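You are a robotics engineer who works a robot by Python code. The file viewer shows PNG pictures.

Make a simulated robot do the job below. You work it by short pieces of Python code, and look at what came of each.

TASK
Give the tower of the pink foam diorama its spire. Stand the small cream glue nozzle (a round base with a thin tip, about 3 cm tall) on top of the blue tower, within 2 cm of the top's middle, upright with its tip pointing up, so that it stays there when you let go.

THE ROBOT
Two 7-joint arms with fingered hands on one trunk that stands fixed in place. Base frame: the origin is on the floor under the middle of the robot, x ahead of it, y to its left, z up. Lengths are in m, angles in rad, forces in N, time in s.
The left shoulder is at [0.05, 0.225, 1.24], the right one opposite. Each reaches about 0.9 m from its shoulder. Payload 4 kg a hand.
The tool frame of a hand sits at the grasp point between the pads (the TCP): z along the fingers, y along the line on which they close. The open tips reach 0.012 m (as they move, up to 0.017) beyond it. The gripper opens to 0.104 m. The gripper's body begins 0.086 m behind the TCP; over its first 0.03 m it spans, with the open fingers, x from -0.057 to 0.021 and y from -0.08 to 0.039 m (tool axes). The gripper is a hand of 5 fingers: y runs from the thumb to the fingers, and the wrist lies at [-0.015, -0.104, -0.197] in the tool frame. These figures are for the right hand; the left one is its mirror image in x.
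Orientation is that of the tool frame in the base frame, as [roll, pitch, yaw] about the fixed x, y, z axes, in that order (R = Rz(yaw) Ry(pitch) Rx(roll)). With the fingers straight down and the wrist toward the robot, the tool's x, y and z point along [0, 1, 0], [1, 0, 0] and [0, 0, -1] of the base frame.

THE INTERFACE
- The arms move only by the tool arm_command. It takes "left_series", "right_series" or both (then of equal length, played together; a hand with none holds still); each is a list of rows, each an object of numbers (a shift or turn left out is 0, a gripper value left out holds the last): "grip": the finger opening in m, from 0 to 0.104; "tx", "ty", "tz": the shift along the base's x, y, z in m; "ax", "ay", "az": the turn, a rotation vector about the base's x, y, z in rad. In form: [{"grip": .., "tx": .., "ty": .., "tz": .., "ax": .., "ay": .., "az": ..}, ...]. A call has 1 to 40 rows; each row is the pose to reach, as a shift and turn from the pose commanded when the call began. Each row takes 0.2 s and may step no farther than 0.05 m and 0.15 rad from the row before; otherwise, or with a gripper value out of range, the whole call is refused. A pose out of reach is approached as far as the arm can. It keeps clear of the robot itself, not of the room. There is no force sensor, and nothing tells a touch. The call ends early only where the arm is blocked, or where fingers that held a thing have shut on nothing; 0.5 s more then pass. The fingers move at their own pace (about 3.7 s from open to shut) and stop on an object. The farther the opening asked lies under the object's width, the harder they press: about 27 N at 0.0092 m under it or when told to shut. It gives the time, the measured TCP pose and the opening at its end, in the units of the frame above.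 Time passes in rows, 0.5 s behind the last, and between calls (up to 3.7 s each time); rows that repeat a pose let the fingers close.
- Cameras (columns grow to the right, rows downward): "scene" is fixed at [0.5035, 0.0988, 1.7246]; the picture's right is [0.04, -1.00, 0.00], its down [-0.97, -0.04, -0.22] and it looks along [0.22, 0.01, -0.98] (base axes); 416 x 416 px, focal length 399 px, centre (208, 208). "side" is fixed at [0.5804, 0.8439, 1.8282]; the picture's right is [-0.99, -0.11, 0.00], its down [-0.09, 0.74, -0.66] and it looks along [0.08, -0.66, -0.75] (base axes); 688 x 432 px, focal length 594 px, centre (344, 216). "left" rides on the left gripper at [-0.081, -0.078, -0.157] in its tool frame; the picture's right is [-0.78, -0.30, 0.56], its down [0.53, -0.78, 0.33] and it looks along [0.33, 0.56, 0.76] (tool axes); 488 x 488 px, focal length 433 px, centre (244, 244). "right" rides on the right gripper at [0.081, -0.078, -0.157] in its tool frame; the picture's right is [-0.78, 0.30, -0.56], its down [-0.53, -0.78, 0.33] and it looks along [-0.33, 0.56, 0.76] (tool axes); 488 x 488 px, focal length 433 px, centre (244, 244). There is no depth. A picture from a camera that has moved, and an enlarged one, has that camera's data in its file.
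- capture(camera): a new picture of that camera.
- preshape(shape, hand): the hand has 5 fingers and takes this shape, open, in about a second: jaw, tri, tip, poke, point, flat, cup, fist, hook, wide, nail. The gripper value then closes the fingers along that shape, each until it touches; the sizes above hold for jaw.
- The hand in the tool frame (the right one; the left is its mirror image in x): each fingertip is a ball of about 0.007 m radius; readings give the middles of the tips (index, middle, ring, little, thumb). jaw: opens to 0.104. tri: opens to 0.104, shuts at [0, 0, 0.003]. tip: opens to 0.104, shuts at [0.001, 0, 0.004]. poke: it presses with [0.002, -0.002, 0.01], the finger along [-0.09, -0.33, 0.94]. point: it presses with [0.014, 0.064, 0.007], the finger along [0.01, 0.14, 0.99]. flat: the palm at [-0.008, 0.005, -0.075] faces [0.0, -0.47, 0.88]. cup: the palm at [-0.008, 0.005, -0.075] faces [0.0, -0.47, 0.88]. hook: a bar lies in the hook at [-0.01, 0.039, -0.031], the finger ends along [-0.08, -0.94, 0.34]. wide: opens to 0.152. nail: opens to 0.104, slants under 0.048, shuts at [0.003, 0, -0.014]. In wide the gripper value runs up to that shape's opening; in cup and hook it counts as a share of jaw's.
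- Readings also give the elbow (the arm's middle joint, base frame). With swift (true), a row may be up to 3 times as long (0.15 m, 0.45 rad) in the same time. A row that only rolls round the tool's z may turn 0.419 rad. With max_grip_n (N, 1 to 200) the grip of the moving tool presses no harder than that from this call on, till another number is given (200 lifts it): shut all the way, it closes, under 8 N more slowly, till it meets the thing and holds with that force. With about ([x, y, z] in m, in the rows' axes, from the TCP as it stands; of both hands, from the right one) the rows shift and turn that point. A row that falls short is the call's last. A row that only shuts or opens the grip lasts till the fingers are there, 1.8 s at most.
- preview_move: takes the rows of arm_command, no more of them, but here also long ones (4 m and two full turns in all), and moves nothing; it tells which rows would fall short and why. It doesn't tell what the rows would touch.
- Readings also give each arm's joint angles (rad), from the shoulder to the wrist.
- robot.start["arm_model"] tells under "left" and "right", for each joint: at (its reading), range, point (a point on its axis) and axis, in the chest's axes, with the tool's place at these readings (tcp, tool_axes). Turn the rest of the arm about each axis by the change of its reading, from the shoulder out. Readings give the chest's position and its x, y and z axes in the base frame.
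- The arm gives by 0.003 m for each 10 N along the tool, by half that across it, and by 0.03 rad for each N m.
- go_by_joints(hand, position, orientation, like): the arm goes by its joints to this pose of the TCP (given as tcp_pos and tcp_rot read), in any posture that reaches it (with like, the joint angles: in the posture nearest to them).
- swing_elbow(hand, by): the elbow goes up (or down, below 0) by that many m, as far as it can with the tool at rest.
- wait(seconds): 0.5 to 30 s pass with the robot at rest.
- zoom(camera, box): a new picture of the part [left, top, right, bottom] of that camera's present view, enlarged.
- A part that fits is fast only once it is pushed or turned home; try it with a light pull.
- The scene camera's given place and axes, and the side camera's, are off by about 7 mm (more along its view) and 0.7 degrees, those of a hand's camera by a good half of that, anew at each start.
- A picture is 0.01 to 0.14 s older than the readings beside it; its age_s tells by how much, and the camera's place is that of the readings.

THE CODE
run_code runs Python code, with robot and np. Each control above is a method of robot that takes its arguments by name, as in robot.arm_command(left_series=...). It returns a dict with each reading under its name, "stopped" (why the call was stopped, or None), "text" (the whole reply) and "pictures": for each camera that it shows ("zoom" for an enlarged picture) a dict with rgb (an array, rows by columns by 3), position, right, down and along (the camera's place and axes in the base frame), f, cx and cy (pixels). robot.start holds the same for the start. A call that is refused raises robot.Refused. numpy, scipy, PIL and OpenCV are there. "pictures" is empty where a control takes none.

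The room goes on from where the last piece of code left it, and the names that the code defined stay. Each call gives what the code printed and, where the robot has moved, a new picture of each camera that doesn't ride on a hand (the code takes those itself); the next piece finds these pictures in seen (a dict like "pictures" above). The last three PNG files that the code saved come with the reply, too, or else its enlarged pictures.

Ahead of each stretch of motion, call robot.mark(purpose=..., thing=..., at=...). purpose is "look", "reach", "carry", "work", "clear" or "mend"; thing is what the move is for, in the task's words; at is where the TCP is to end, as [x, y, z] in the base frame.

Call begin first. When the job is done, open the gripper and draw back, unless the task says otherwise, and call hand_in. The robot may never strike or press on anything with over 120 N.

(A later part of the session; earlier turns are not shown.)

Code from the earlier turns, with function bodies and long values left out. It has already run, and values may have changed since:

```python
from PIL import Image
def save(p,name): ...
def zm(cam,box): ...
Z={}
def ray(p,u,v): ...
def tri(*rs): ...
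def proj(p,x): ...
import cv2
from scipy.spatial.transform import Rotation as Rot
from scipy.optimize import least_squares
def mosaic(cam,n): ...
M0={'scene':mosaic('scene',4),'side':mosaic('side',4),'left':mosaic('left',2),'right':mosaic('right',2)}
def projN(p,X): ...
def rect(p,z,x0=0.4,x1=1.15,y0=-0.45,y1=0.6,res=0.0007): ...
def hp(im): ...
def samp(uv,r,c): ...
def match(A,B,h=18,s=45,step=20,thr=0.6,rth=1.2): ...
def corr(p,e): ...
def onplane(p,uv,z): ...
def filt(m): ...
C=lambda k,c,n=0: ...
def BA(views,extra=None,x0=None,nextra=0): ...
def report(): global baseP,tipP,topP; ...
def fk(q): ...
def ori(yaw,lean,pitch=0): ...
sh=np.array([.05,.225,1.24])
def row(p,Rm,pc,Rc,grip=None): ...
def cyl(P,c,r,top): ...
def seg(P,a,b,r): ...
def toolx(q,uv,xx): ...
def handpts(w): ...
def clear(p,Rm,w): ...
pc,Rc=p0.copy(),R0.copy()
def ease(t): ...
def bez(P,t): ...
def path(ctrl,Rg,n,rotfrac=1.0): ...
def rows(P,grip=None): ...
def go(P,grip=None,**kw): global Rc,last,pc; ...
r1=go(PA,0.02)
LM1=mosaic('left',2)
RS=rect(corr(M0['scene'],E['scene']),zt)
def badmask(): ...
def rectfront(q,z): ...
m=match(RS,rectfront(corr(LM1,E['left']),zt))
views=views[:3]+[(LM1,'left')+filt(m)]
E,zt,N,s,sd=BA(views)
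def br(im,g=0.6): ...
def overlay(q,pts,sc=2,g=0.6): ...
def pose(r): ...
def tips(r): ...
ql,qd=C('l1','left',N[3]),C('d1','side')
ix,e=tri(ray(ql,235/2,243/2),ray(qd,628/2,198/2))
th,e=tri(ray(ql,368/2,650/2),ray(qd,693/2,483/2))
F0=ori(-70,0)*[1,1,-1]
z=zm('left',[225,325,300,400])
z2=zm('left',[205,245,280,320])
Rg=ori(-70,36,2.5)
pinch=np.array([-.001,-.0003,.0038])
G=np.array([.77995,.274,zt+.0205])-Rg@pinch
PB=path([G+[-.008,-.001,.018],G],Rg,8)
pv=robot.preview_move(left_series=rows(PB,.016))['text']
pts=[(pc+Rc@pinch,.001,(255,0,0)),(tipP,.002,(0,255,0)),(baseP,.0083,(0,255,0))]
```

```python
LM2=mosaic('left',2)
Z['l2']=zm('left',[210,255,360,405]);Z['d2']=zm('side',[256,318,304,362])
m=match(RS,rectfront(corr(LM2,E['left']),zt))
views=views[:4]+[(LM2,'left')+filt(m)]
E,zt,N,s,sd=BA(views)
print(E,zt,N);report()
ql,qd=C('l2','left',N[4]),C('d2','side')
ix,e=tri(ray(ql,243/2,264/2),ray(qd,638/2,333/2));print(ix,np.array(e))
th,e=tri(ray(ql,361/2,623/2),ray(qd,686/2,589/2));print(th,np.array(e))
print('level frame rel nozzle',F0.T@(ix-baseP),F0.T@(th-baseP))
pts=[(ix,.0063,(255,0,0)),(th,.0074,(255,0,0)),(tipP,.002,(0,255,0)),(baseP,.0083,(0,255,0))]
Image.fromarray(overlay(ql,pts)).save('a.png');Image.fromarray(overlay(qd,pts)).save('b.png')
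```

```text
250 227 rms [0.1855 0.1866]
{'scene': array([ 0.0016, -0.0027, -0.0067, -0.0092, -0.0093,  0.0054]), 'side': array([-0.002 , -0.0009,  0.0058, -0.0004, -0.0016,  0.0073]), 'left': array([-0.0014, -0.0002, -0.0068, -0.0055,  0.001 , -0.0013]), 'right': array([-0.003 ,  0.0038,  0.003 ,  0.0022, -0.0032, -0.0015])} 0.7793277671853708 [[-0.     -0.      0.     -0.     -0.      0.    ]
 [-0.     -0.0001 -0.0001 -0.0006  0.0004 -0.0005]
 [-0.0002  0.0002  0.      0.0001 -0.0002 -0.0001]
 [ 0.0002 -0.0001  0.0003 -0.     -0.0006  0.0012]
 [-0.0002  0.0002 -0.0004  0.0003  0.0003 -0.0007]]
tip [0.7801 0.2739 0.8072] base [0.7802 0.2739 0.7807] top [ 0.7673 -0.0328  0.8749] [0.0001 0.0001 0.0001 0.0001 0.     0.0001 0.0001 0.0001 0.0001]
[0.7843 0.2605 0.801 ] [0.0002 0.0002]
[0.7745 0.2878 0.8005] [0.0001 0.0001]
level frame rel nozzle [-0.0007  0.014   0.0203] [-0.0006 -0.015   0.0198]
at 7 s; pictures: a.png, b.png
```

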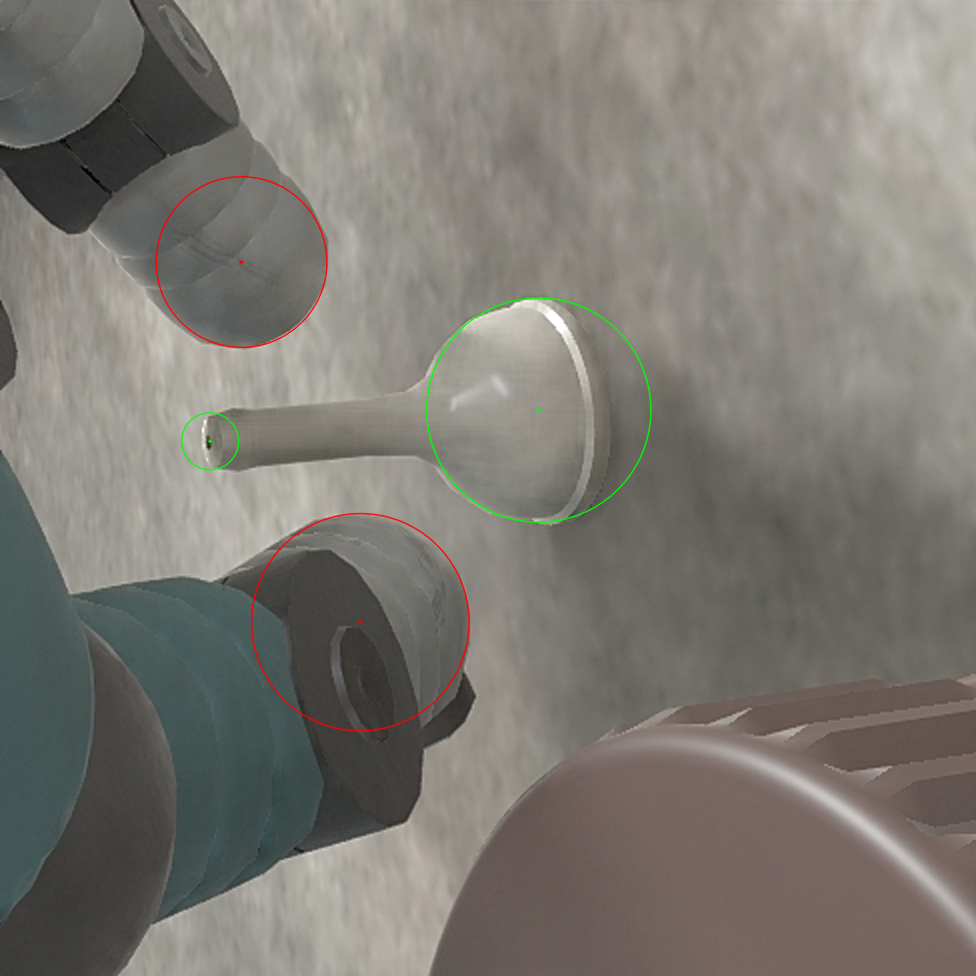

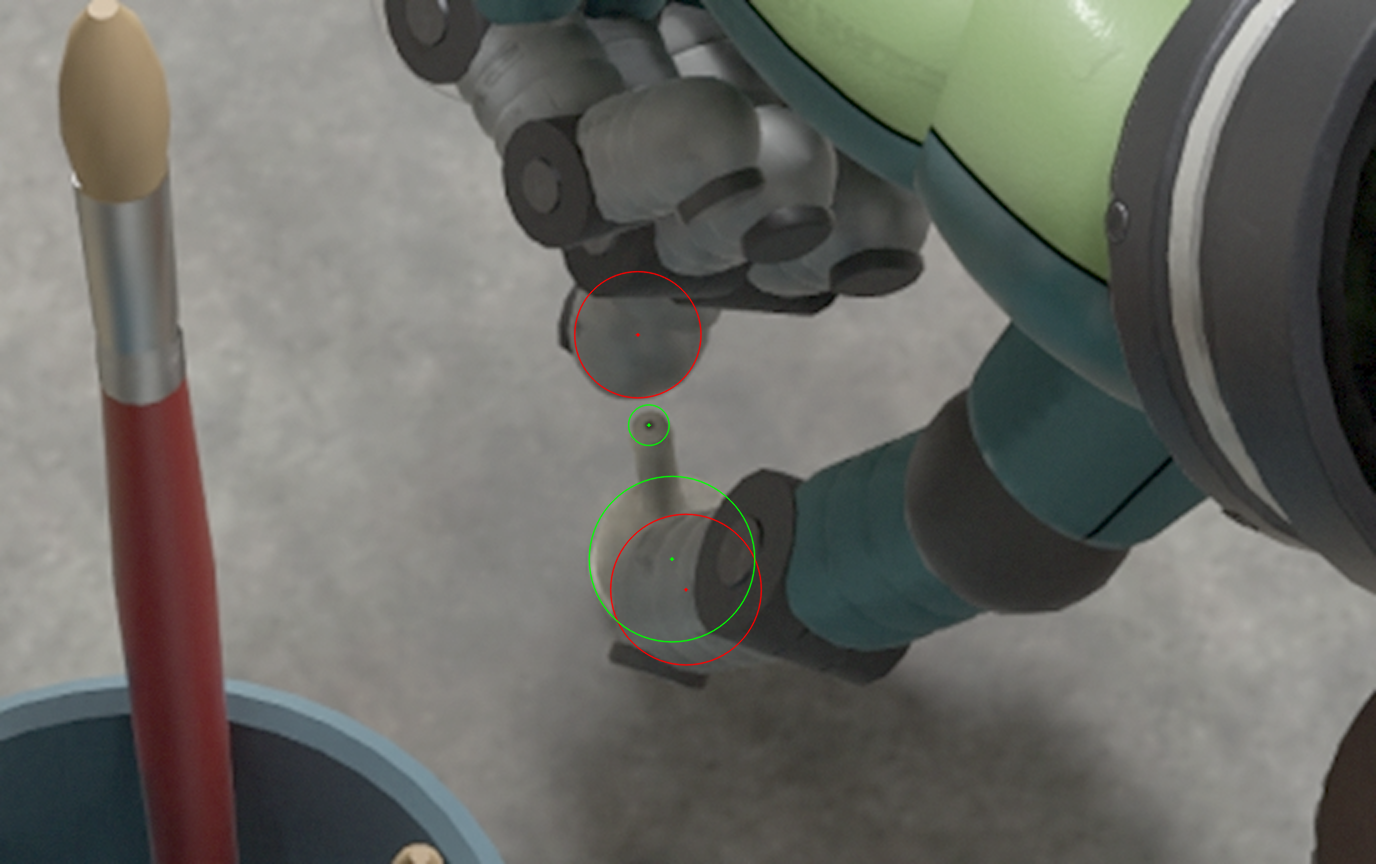

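```python
G2=pc+F0@np.array([.0006,0,-.0005])
robot.mark(purpose='reach',thing='cream glue nozzle',at=G2.tolist())
r3=go([(G2,Rg)]*5,0.0,max_grip_n=4)
Z['l3']=zm('left',[210,255,360,405]);Z['d3']=zm('side',[256,318,304,362])
pts=[(tipP,.002,(0,255,0)),(baseP,.0083,(0,255,0))]
Image.fromarray(overlay(C('l3','left'),pts)).save('a.png');Image.fromarray(overlay(C('d3','side'),pts)).save('b.png')
```

```text
stopped None
time: 9.0
left_tcp_pos: [0.7788, 0.2738, 0.8039]
left_tcp_rot: [3.092, -0.627, 0.375]
left_grip_width: 0.0005
left_shape: tip
left_fingertips: [[-0.0021, 0.008, 0.0042], [0.0085, -0.0033, -0.0536], [0.0253, -0.0071, -0.0618], [0.0357, -0.0073, -0.067], [0.0003, -0.0082, 0.0031]]
left_joint angles: [0.935, 0.377, -0.75, 0.574, 1.543, -0.658, -1.824]
left_elbow: [0.3251, 0.3429, 1.0571]
left joints allow a turn about the tool's z of: [0.349, -0.524]
cmd [0.7792 0.2736 0.8035] [ 3.0877 -0.6276  0.3807]
at 9 s; pictures: scene, side, a.png, b.png
```

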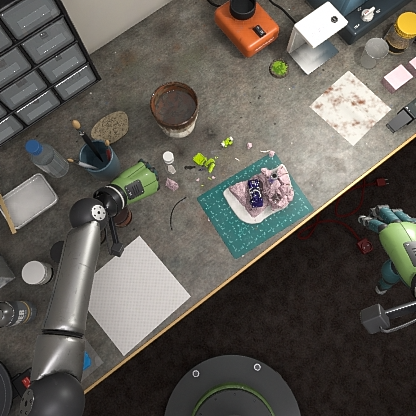

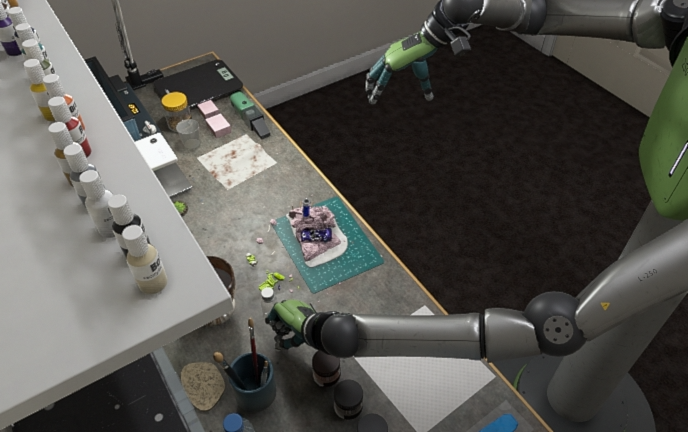

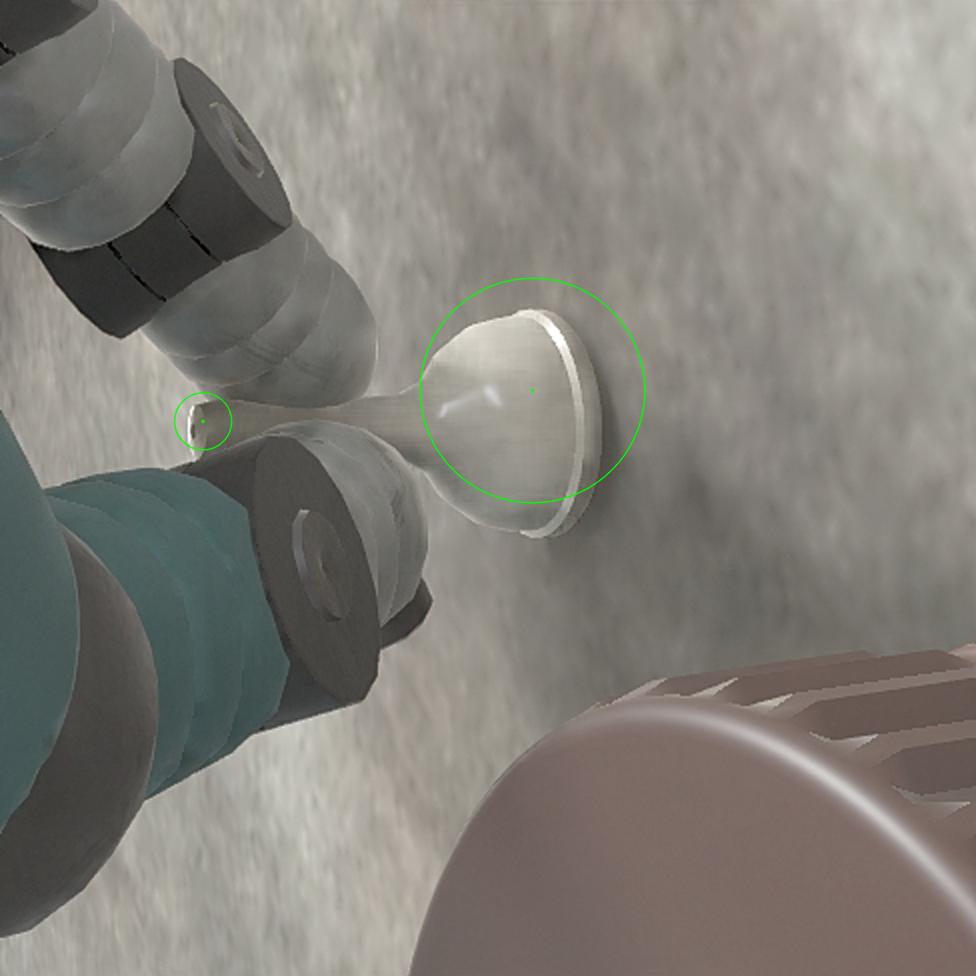

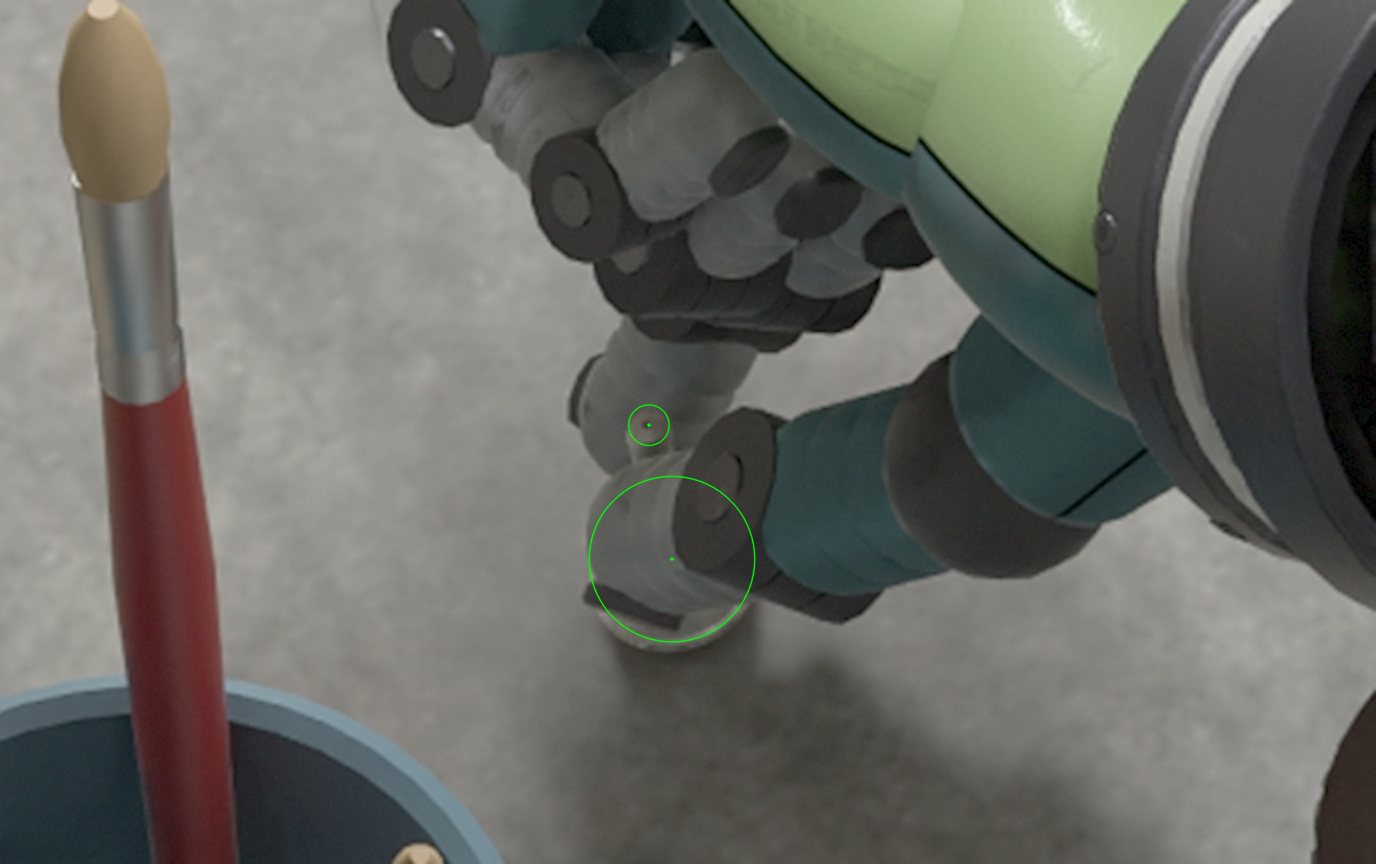

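```python
def register(LM,thr=0.6):
    m=filt(match(RS,rectfront(corr(LM,E['left']),zt),thr=thr));sc=corr(M0['scene'],E['scene'])
    def res(n):
        d=(projN(sc,onplane(corr(LM,E['left']+n),m[1],zt))-m[0]).ravel()/0.6
        return np.r_[n/np.array([.001]*3+[.002]*3),d*np.sqrt(2/(np.sqrt(1+d*d)+1))]
    s=least_squares(res,np.zeros(6),x_scale=.001);print('reg',s.x,len(m[0]),np.sqrt(np.mean(s.fun**2)))
    return s.x
LM3=mosaic('left',2);n3=register(LM3)
old=Z['l3']['rgb'].astype(float)
Z['l3']=zm('left',[210,255,360,405]);Z['d3']=zm('side',[256,318,304,362])
print('change',np.abs(old-Z['l3']['rgb']).mean())
ql,qd=C('l3','left',n3),C('d3','side')
t3,e=tri(ray(ql,195/2,431/2),ray(qd,647/2,425/2));print(t3,np.array(e))
b3,e=tri(ray(ql,533/2,424/2),ray(qd,671/2,573/2));print(b3,np.array(e))
ax=(t3-b3);print(np.linalg.norm(ax),np.degrees(F0.T@ax/np.linalg.norm(ax)))
def ring(im,q,c,ax,r,col,sc=2):
    ax=ax/np.linalg.norm(ax);u=np.cross(ax,[1,0,0]);u/=np.linalg.norm(u);v=np.cross(ax,u)
    t=np.linspace(0,2*np.pi,90)[:,None];P=projN(q,c+r*(np.cos(t)*u+np.sin(t)*v))*sc-0.5
    cv2.polylines(im,[(P*16).astype('int32')],True,col,1,cv2.LINE_AA,4)
for q,n in ((ql,'a.png'),(qd,'b.png')):
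    im=overlay(q,[]);ring(im,q,b3,ax,.0083,(0,255,0));ring(im,q,t3,ax,.002,(0,255,0));Image.fromarray(im).save(n)
```

```text
268 246 rms [0.1802 0.188 ]
reg [ 0.0003  0.0001  0.0003  0.002  -0.0009  0.0002] 246 0.29904036656362254
change 2.1989524545373107
[0.7802 0.2742 0.8077] [0. 0.]
[0.7798 0.2759 0.7813] [0.0001 0.0001]
0.02647392827625743 [-0.508   3.7449 57.171 ]
at 9 s; pictures: a.png, b.png
```

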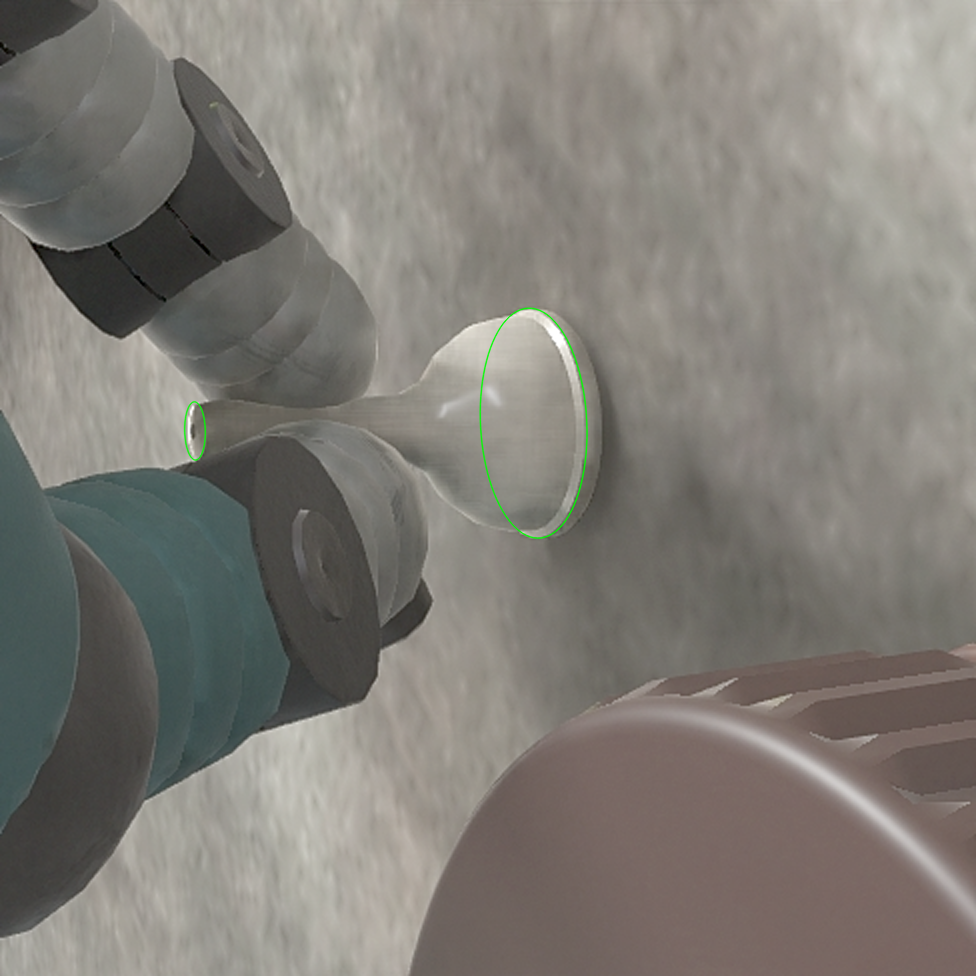

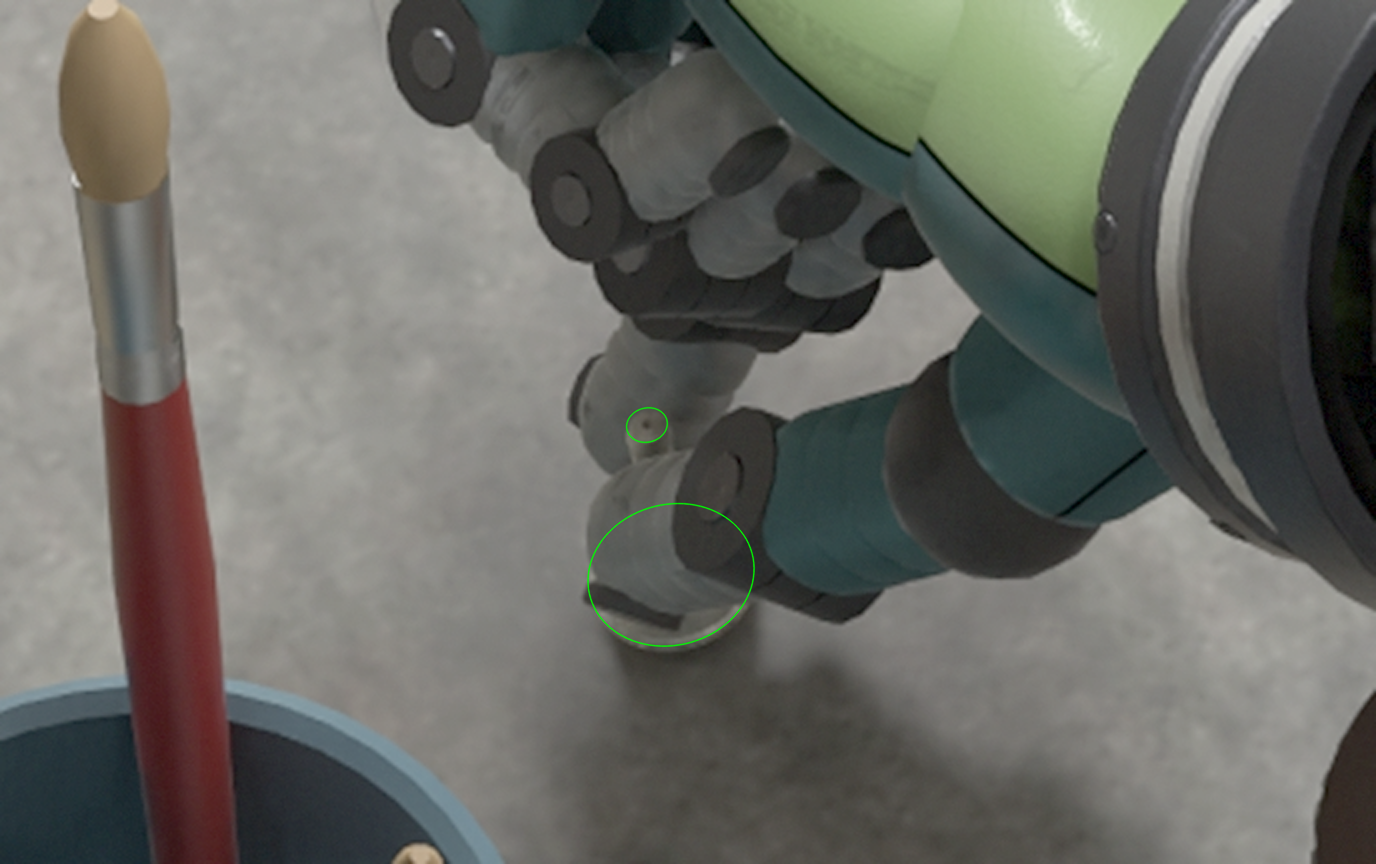

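```python
axn=ax/np.linalg.norm(ax)
bot_tool=Rc.T@(b3-axn*.0014-pc)
fix=Rot.from_rotvec(np.cross(axn,[0,0,1.])).as_matrix()
Rt=Rot.from_euler('z',12,degrees=True).as_matrix()@fix@Rc
T=topP-Rt@bot_tool
T1=T+[0,0,.014]
PC=path([pc+[-.008,0,.09],pc+[-.05,0,.17],T+[-.04,.1,.07],T1+[0,0,.05],T1],Rt,24)
for p,Rm in PC:
    b=p+Rm@bot_tool
    print(p,clear(p,Rm,.004),round(np.linalg.norm(p+Rm@[.015,-.104,-.197]-sh),3),cyl(b[None],[.8094,.2083],.0185,.868)-.009)
print(T,robot.preview_move(left_series=rows(PC+[(T,Rt)]))['text'])
```

```text
[0.779  0.2736 0.8057] [0.0159 0.0405 0.0106 0.0491] 0.663 [0.0465]
[0.7783 0.2736 0.8123] [0.0163 0.0412 0.013  0.0475] 0.659 [0.0467]
[0.7769 0.2734 0.8226] [0.018  0.044  0.0181 0.0454] 0.654 [0.0471]
[0.7747 0.2728 0.836 ] [0.0221 0.0475 0.0272 0.0432] 0.646 [0.0475]
[0.7714 0.2711 0.8517] [0.0271 0.0507 0.04   0.0421] 0.636 [0.0475]
[0.7673 0.2671 0.8689] [0.0362 0.0559 0.0556 0.0433] 0.625 [0.0463]
[0.7624 0.2599 0.8866] [0.0396 0.067  0.0727 0.0477] 0.613 [0.0435]
[0.7572 0.2482 0.9036] [0.0448 0.0846 0.0884 0.059 ] 0.6 [0.0405]
[0.7522 0.2314 0.9192] [0.0538 0.107  0.106  0.0779] 0.588 [0.0424]
[0.748  0.2091 0.9325] [0.0659 0.1329 0.1264 0.102 ] 0.577 [0.0498]
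[0.745  0.1819 0.943 ] [0.0802 0.1615 0.1498 0.1297] 0.569 [0.0626]
[0.7435 0.1511 0.9506] [0.0953 0.1917 0.175  0.1598] 0.565 [0.0803]
[0.7437 0.1183 0.9551] [0.1141 0.2225 0.2001 0.1907] 0.565 [0.1021]
[0.7455 0.0857 0.9567] [0.1352 0.2525 0.2255 0.219 ] 0.569 [0.1258]
[0.7484 0.0551 0.9558] [0.1564 0.28   0.2494 0.2457] 0.577 [0.1493]
[0.7521 0.0283 0.9528] [0.1757 0.3038 0.2704 0.2693] 0.587 [0.1705]
[0.7561 0.0064 0.9481] [0.1917 0.3217 0.2873 0.2886] 0.597 [0.1881]
[ 0.7597 -0.0101  0.9423] [0.2036 0.3343 0.2997 0.3033] 0.606 [0.2012]
[ 0.7626 -0.0215  0.9357] [0.2115 0.3425 0.3075 0.3131] 0.614 [0.2101]
[ 0.7647 -0.0284  0.9289] [0.2158 0.347  0.3116 0.3174] 0.619 [0.2153]
[ 0.7659 -0.0321  0.9226] [0.2175 0.3488 0.3128 0.3191] 0.623 [0.2177]
[ 0.7664 -0.0335  0.9174] [0.2177 0.349  0.3124 0.3194] 0.625 [0.2184]
[ 0.7665 -0.0339  0.9139] [0.2173 0.3487 0.3117 0.3192] 0.626 [0.2183]
[ 0.7666 -0.0339  0.9126] [0.2171 0.3485 0.3113 0.3191] 0.627 [0.2183]
[ 0.7666 -0.0339  0.8986] every row is in reach
left fingertips at the last pose, as now bent (base frame): [[0.77, -0.039, 0.895], [0.74, -0.039, 0.947], [0.745, -0.03, 0.963], [0.749, -0.025, 0.973], [0.763, -0.026, 0.896]]
at 9 s; pictures: scene, side
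```

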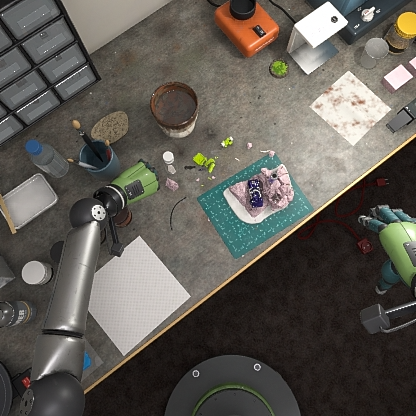

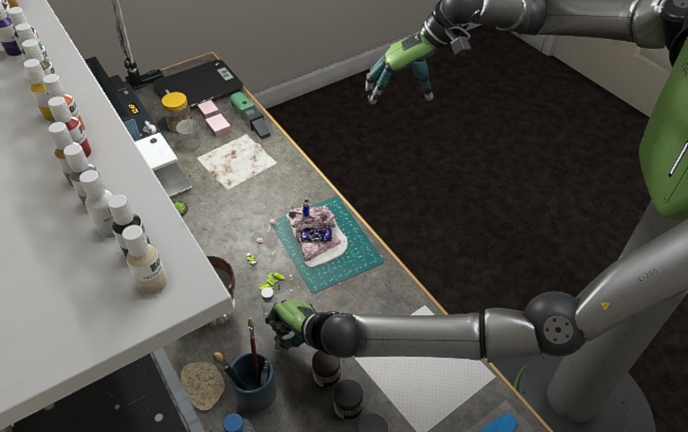

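```python
robot.mark(purpose='carry',thing='cream glue nozzle',at=T.tolist())
r4=go(PC)
Z['l4']=zm('left',[210,255,360,405]);Z['d4']=zm('side',[281,176,331,220])
save(robot.capture(camera='left')['pictures']['left'],'c.png')
Image.fromarray(overlay(C('l4','left'),[])).save('a.png');Image.fromarray(overlay(C('d4','side'),[])).save('b.png')
```

```text
stopped None
time: 14.2
left_tcp_pos: [0.7651, -0.0327, 0.9123]
left_tcp_rot: [3.008, -0.619, 0.638]
left_grip_width: 0.0
left_shape: tip
left_fingertips: [[-0.0021, 0.008, 0.0042], [0.0076, -0.0029, -0.0546], [0.0249, -0.006, -0.0619], [0.036, -0.0053, -0.0685], [0.0003, -0.0082, 0.0031]]
left_joint angles: [1.023, 0.038, -1.002, 0.937, 0.431, -0.73, -0.309]
left_elbow: [0.3575, 0.2208, 1.0672]
left joints allow a turn about the tool's z of: [0.698, -1.222]
cmd [ 0.7666 -0.0339  0.9126] [ 3.008  -0.6152  0.6366]
at 14 s; pictures: scene, side, c.png, a.png, b.png
```

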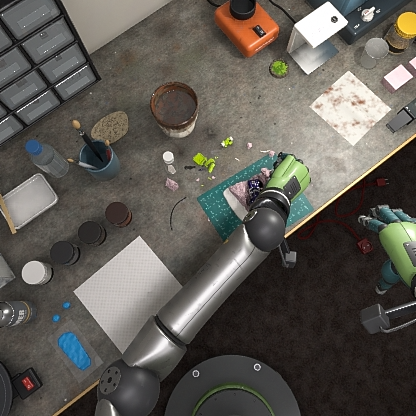

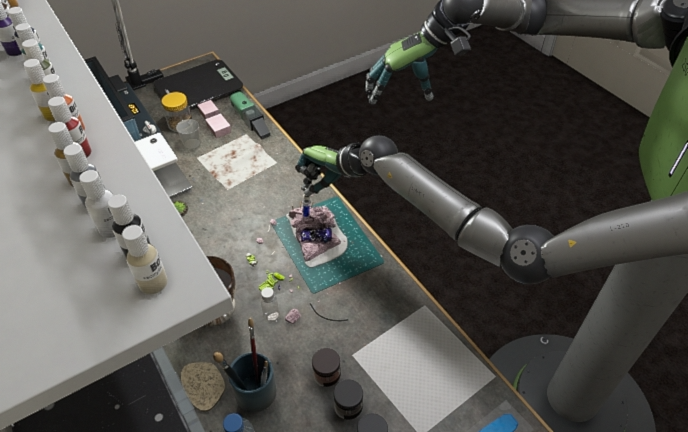

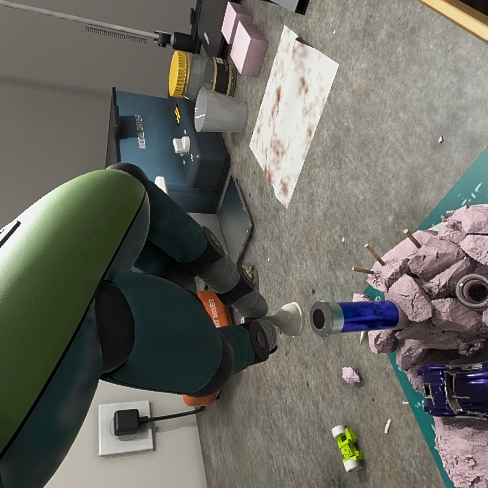

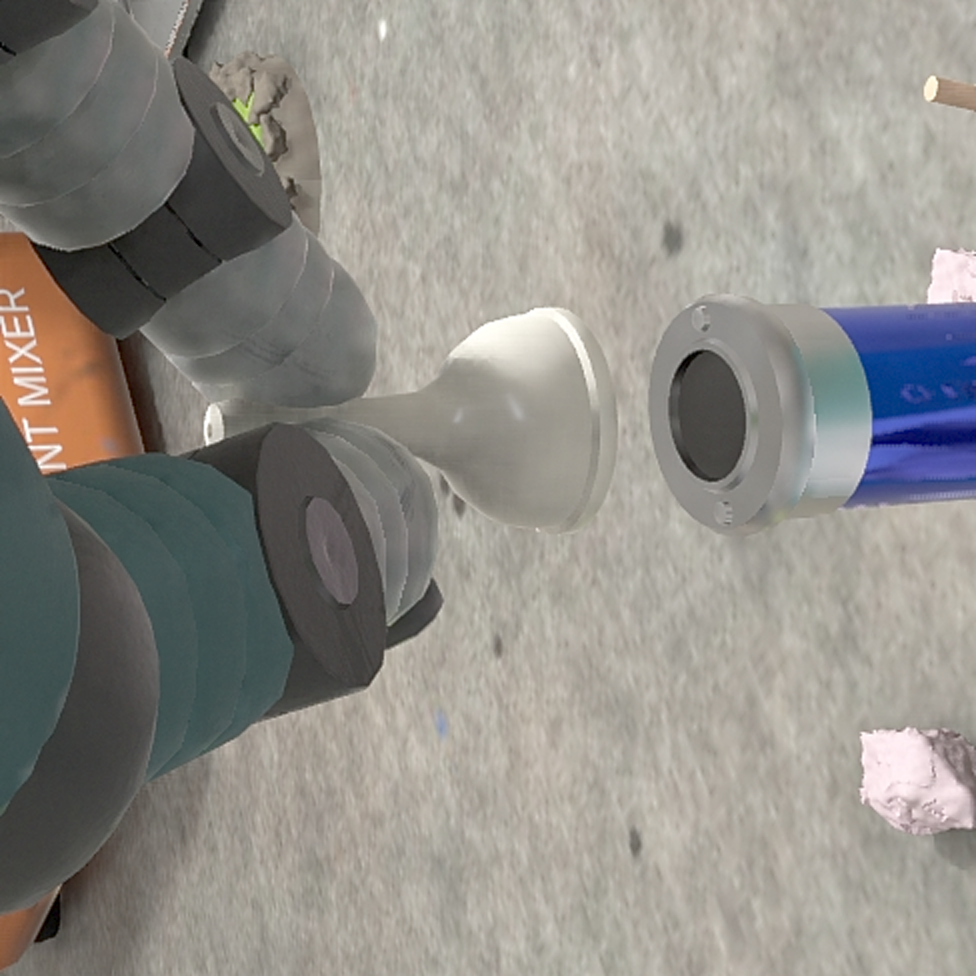

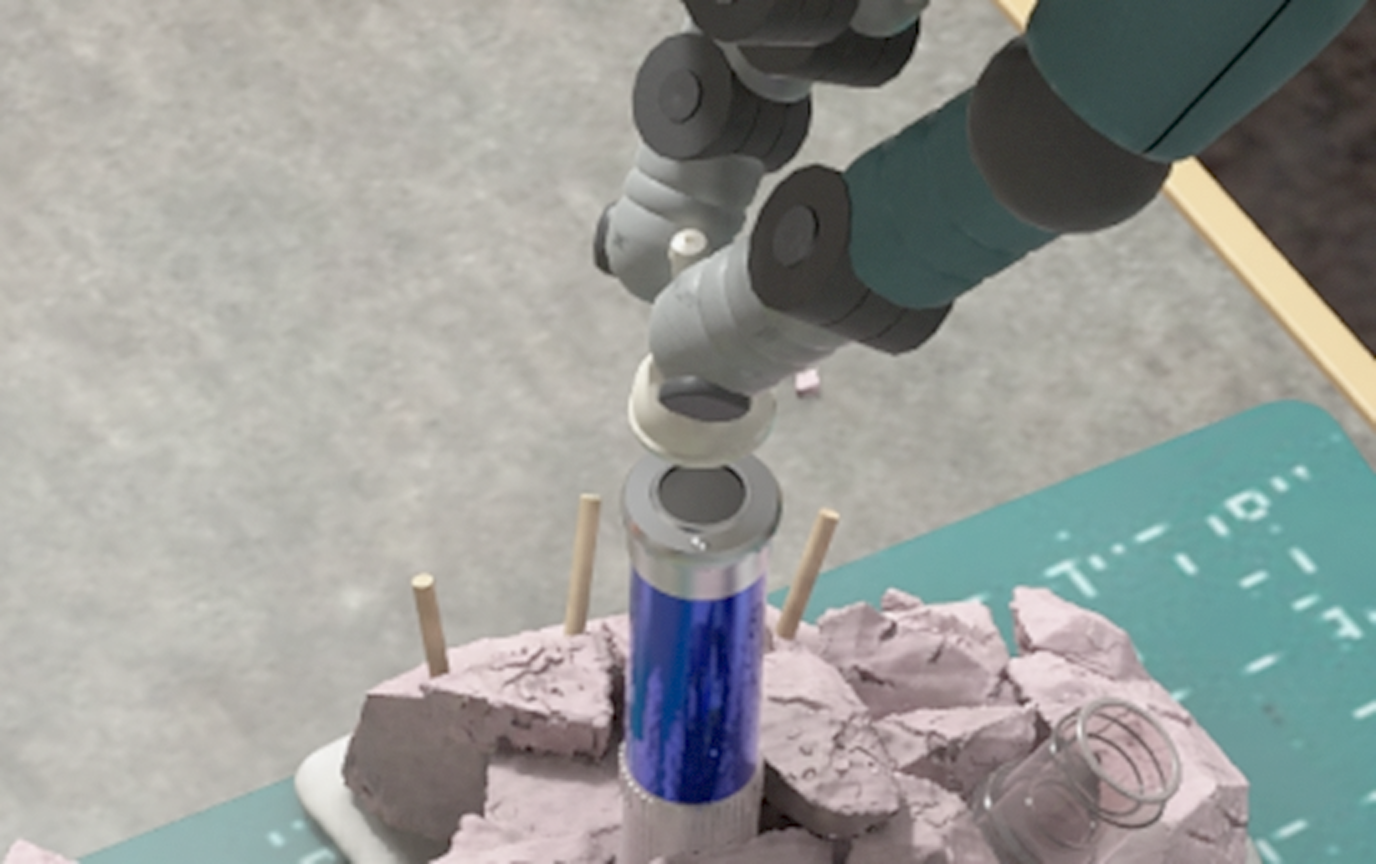

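```python
LM4=mosaic('left',2);n4=register(LM4)
Z['l4']=zm('left',[210,255,360,405]);Z['d4']=zm('side',[281,176,331,220])
ql,qd=C('l4','left',n4),C('d4','side')
t4,e=tri(ray(ql,213/2,428/2),ray(qd,688/2,241/2));print(t4,np.array(e))
b4,e=tri(ray(ql,549/2,419.5/2),ray(qd,702/2,405/2));print(b4,np.array(e))
top4,e=tri(ray(ql,707/2,416/2),ray(qd,702/2,493/2));print(top4,np.array(e),topP)
ax=(t4-b4);print(np.linalg.norm(ax),np.degrees(ax/np.linalg.norm(ax)))
up=np.array([0,0,1.])
for q,n in ((ql,'a.png'),(qd,'b.png')):
    im=overlay(q,[],g=1);ring(im,q,b4,ax,.0083,(0,255,0));ring(im,q,t4,ax,.002,(0,255,0));ring(im,q,top4,up,.005,(255,0,0));ring(im,q,top4-up*.002,up,.009,(255,0,0));Image.fromarray(im).save(n)
```

```text
489 421 rms [0.2986 0.1988]
reg [-0.0009  0.0002  0.      0.0001  0.0007  0.0008] 347 0.28414681776746237
[ 0.7666 -0.0329  0.9151] [0.0001 0.0001]
[ 0.7664 -0.033   0.8888] [0.0001 0.0001]
[ 0.7672 -0.0328  0.8749] [0.0001 0.0001] [ 0.7673 -0.0328  0.8749]
0.02626368867624826 [ 0.3512  0.2515 57.2942]
at 14 s; pictures: a.png, b.png
```

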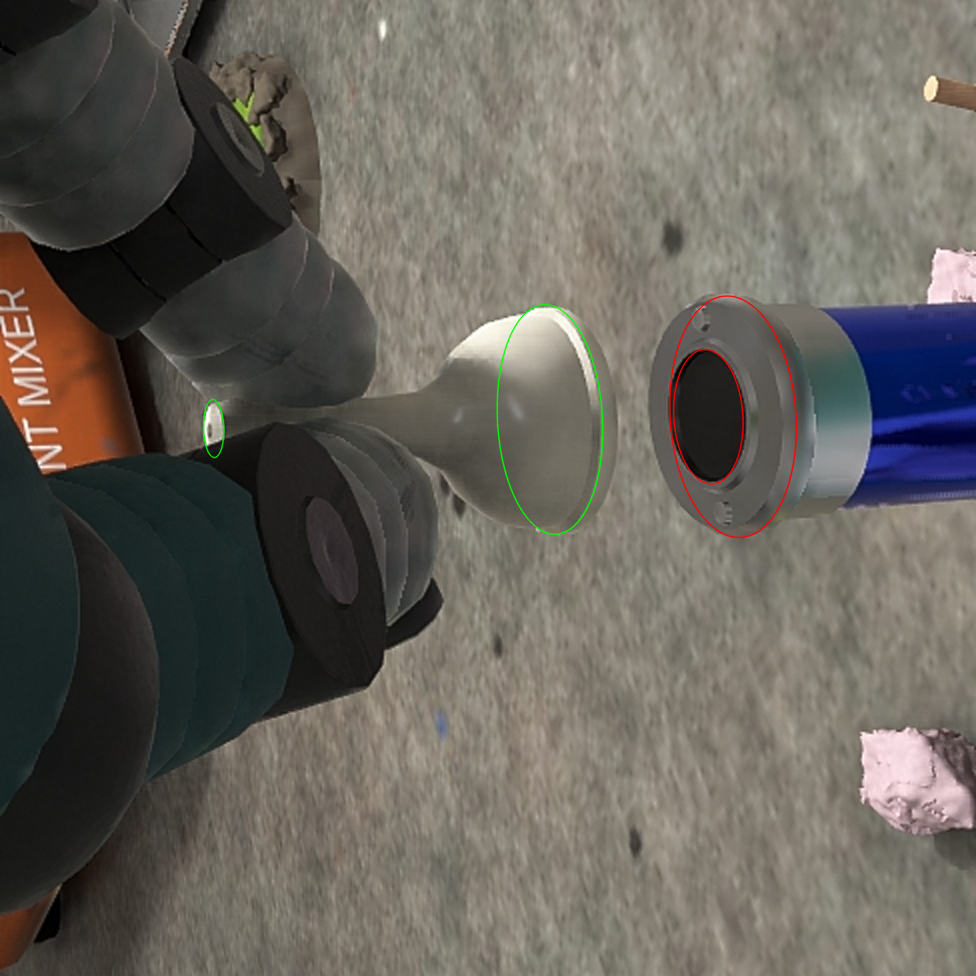

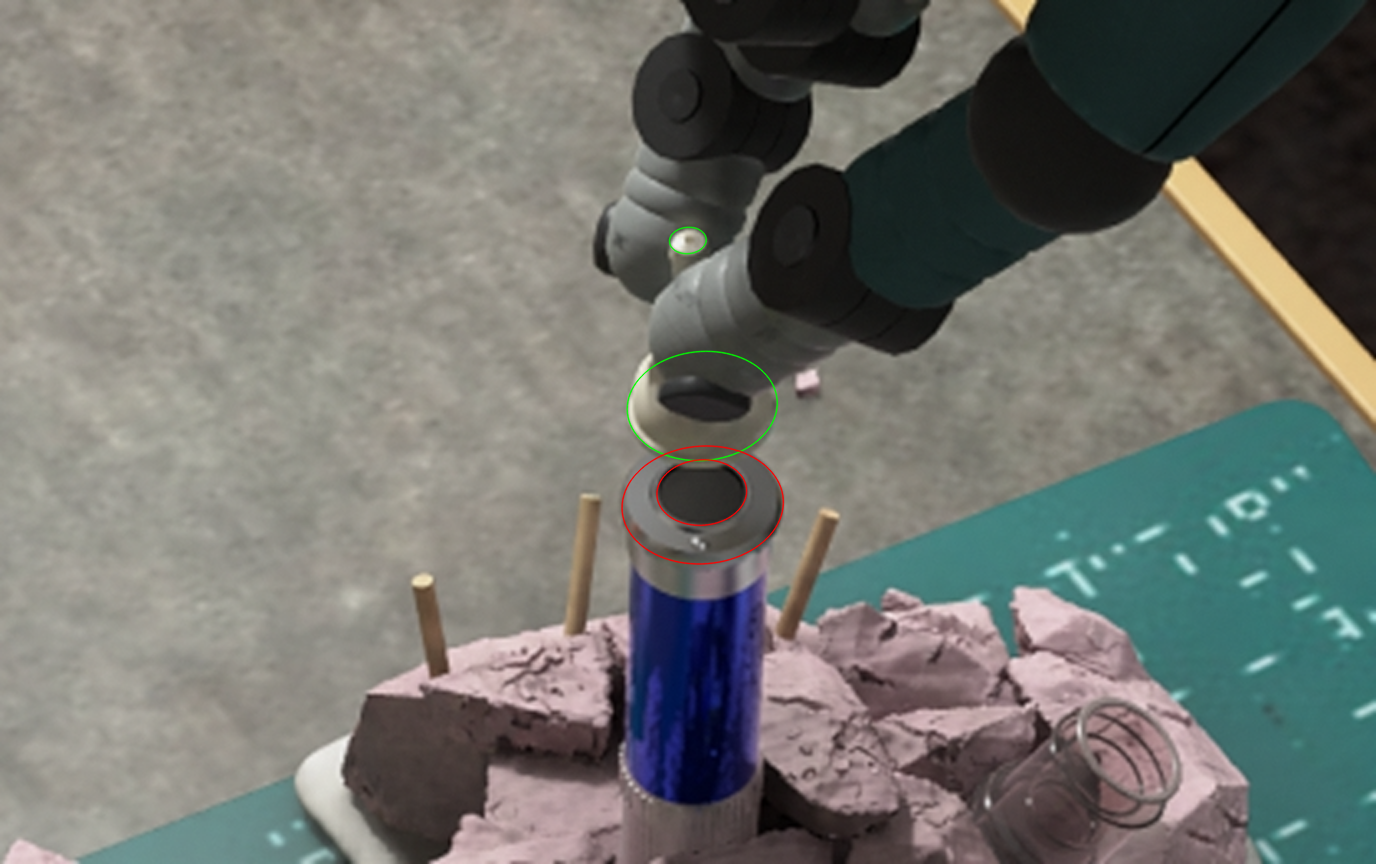

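```python
tb,e=tri(ray(C('st','scene'),190,208),ray(C('dt','side'),346,287),ray(C('rt','right',N[2]),660-488,372));print(tb,np.array(e))
ta=(topP-tb)/np.linalg.norm(topP-tb);print(np.degrees(ta),np.linalg.norm(topP-tb))
Z['l4t']=zm('left',[295,255,420,380])
ims=[]
for q in (C('st','scene'),C('dt','side'),C('rt','right',N[2]),C('l4t','left',n4)):
    im=overlay(q,[],g=.8);ring(im,q,topP,ta,.005,(255,0,0));ring(im,q,topP-ta*.001,ta,.009,(255,0,0));ring(im,q,tb,ta,.0078,(255,255,0))
    ims.append(im)
Image.fromarray(np.hstack([ims[0],ims[1][:832,300:1132]])).save('a.png');Image.fromarray(np.hstack(ims[2:])).save('b.png')
```

```text
[ 0.7711 -0.0346  0.8283] [0.0002 0.0001 0.0001]
[-4.7048  2.0921 57.064 ] 0.04685394835328517
at 14 s; pictures: a.png, b.png
```

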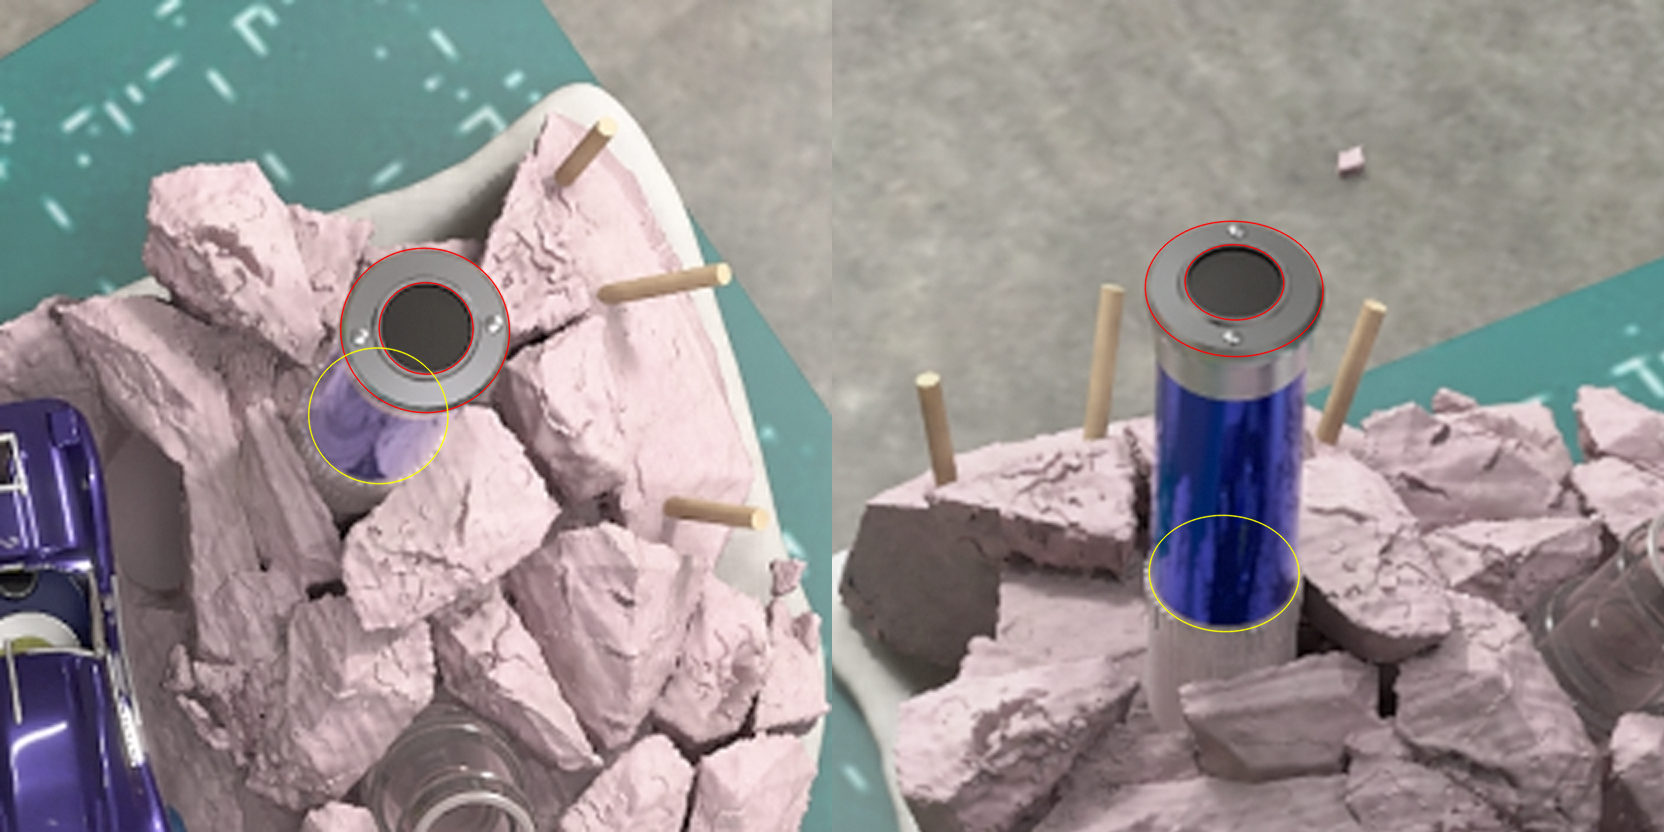

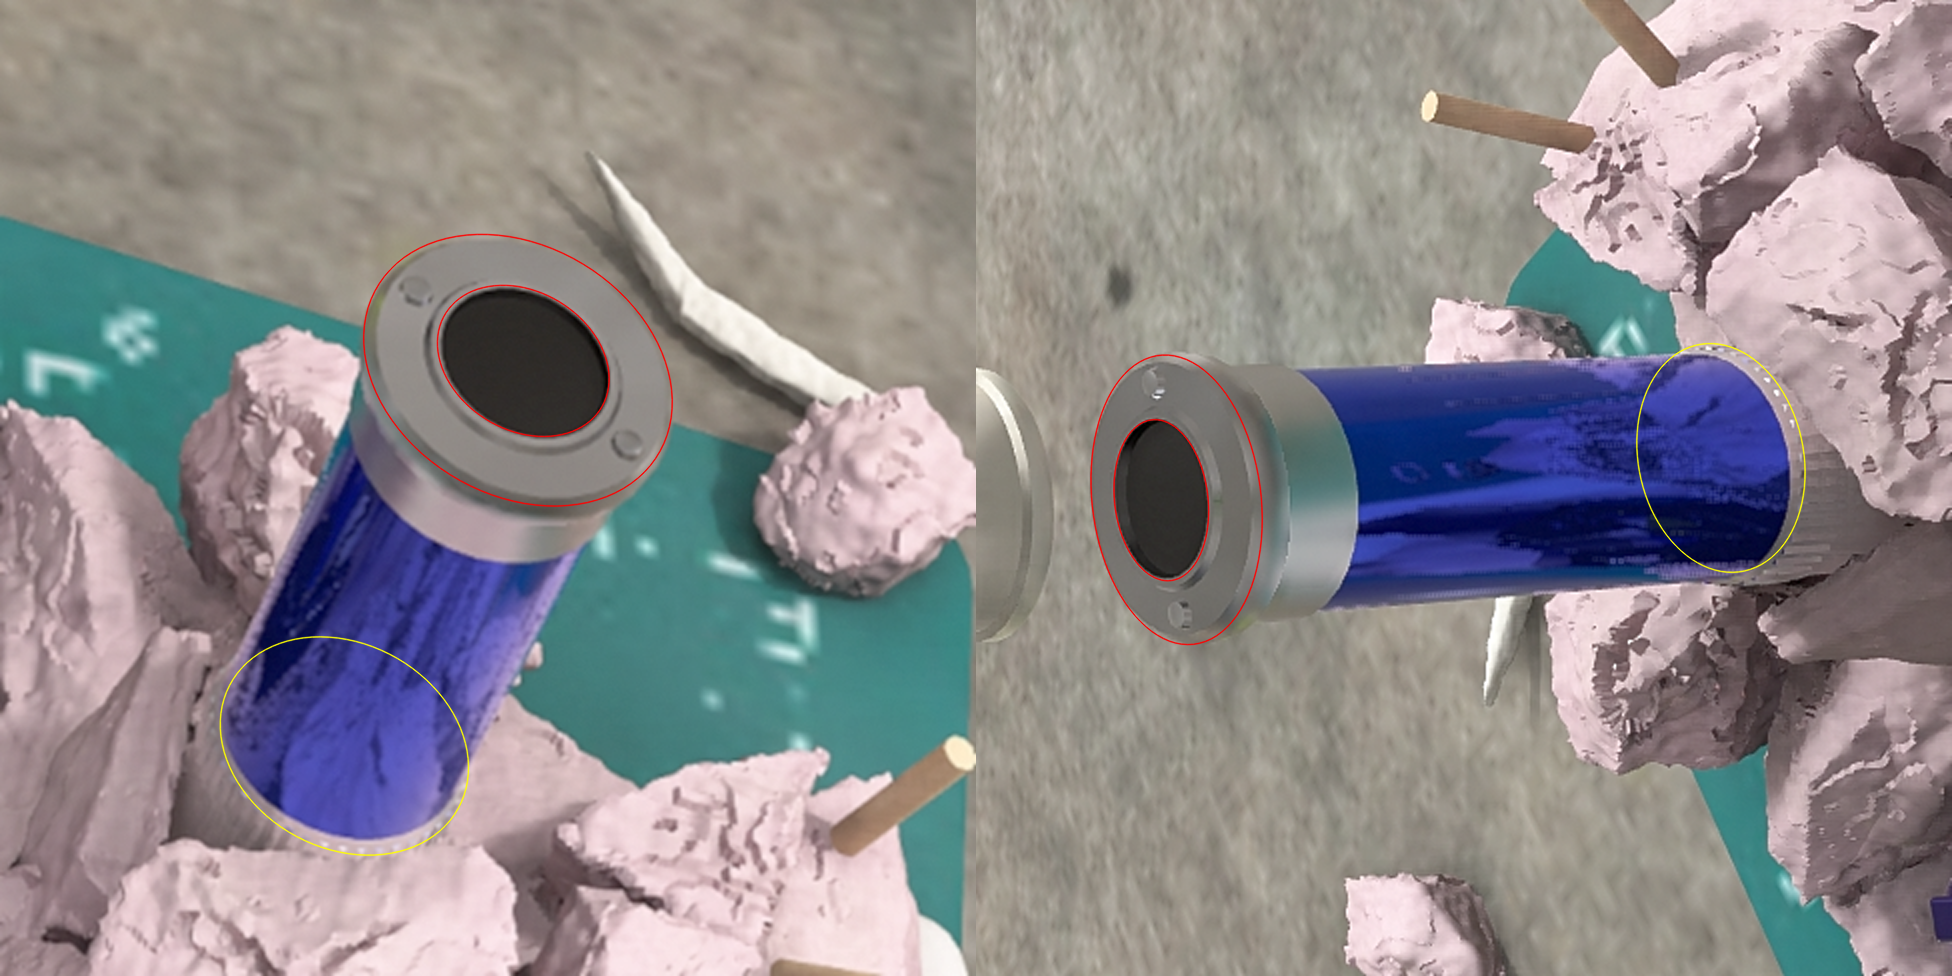

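```python
axn=ax/np.linalg.norm(ax)
bot_tool=Rc.T@(b4-axn*.0014-pc)
Rt=Rot.from_rotvec(0.9*np.cross(axn,ta)).as_matrix()@Rc
T=topP+np.array([.0003,-.0001,.0002])-Rt@bot_tool
PD=path([T+[0,0,.006],T],Rt,8,.75)
print(T-pc)
robot.mark(purpose='carry',thing='cream glue nozzle',at=T.tolist())
r5=go(PD)
LM5=mosaic('left',2);n5=register(LM5)
Z['l5']=zm('left',[210,255,360,405]);Z['d5']=zm('side',[281,176,331,220])
Image.fromarray(overlay(C('l5','left'),[],g=.8)).save('a.png');Image.fromarray(overlay(C('d5','side'),[],g=.8)).save('b.png')
```

```text
[-0.0009  0.0008 -0.0124]
stopped None
time: 16.0
left_tcp_pos: [0.7645, -0.0329, 0.901]
left_tcp_rot: [2.92, -0.66, 0.689]
left_grip_width: 0.0
left_shape: tip
left_fingertips: [[-0.0021, 0.008, 0.0042], [0.0076, -0.0029, -0.0546], [0.0249, -0.006, -0.0619], [0.036, -0.0053, -0.0685], [0.0003, -0.0082, 0.0031]]
left_joint angles: [0.962, 0.058, -0.993, 0.976, 0.314, -0.642, -0.241]
left_elbow: [0.3432, 0.2265, 1.05]
left joints allow a turn about the tool's z of: [0.873, -1.047]
cmd [ 0.7657 -0.0331  0.9003] [ 2.9188 -0.66    0.6903]
468 385 rms [0.2825 0.1907]
reg [ 0.0008 -0.0001 -0.0006  0.0019  0.      0.0015] 332 0.26178695516074485
at 16 s; pictures: scene, side, a.png, b.png
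```

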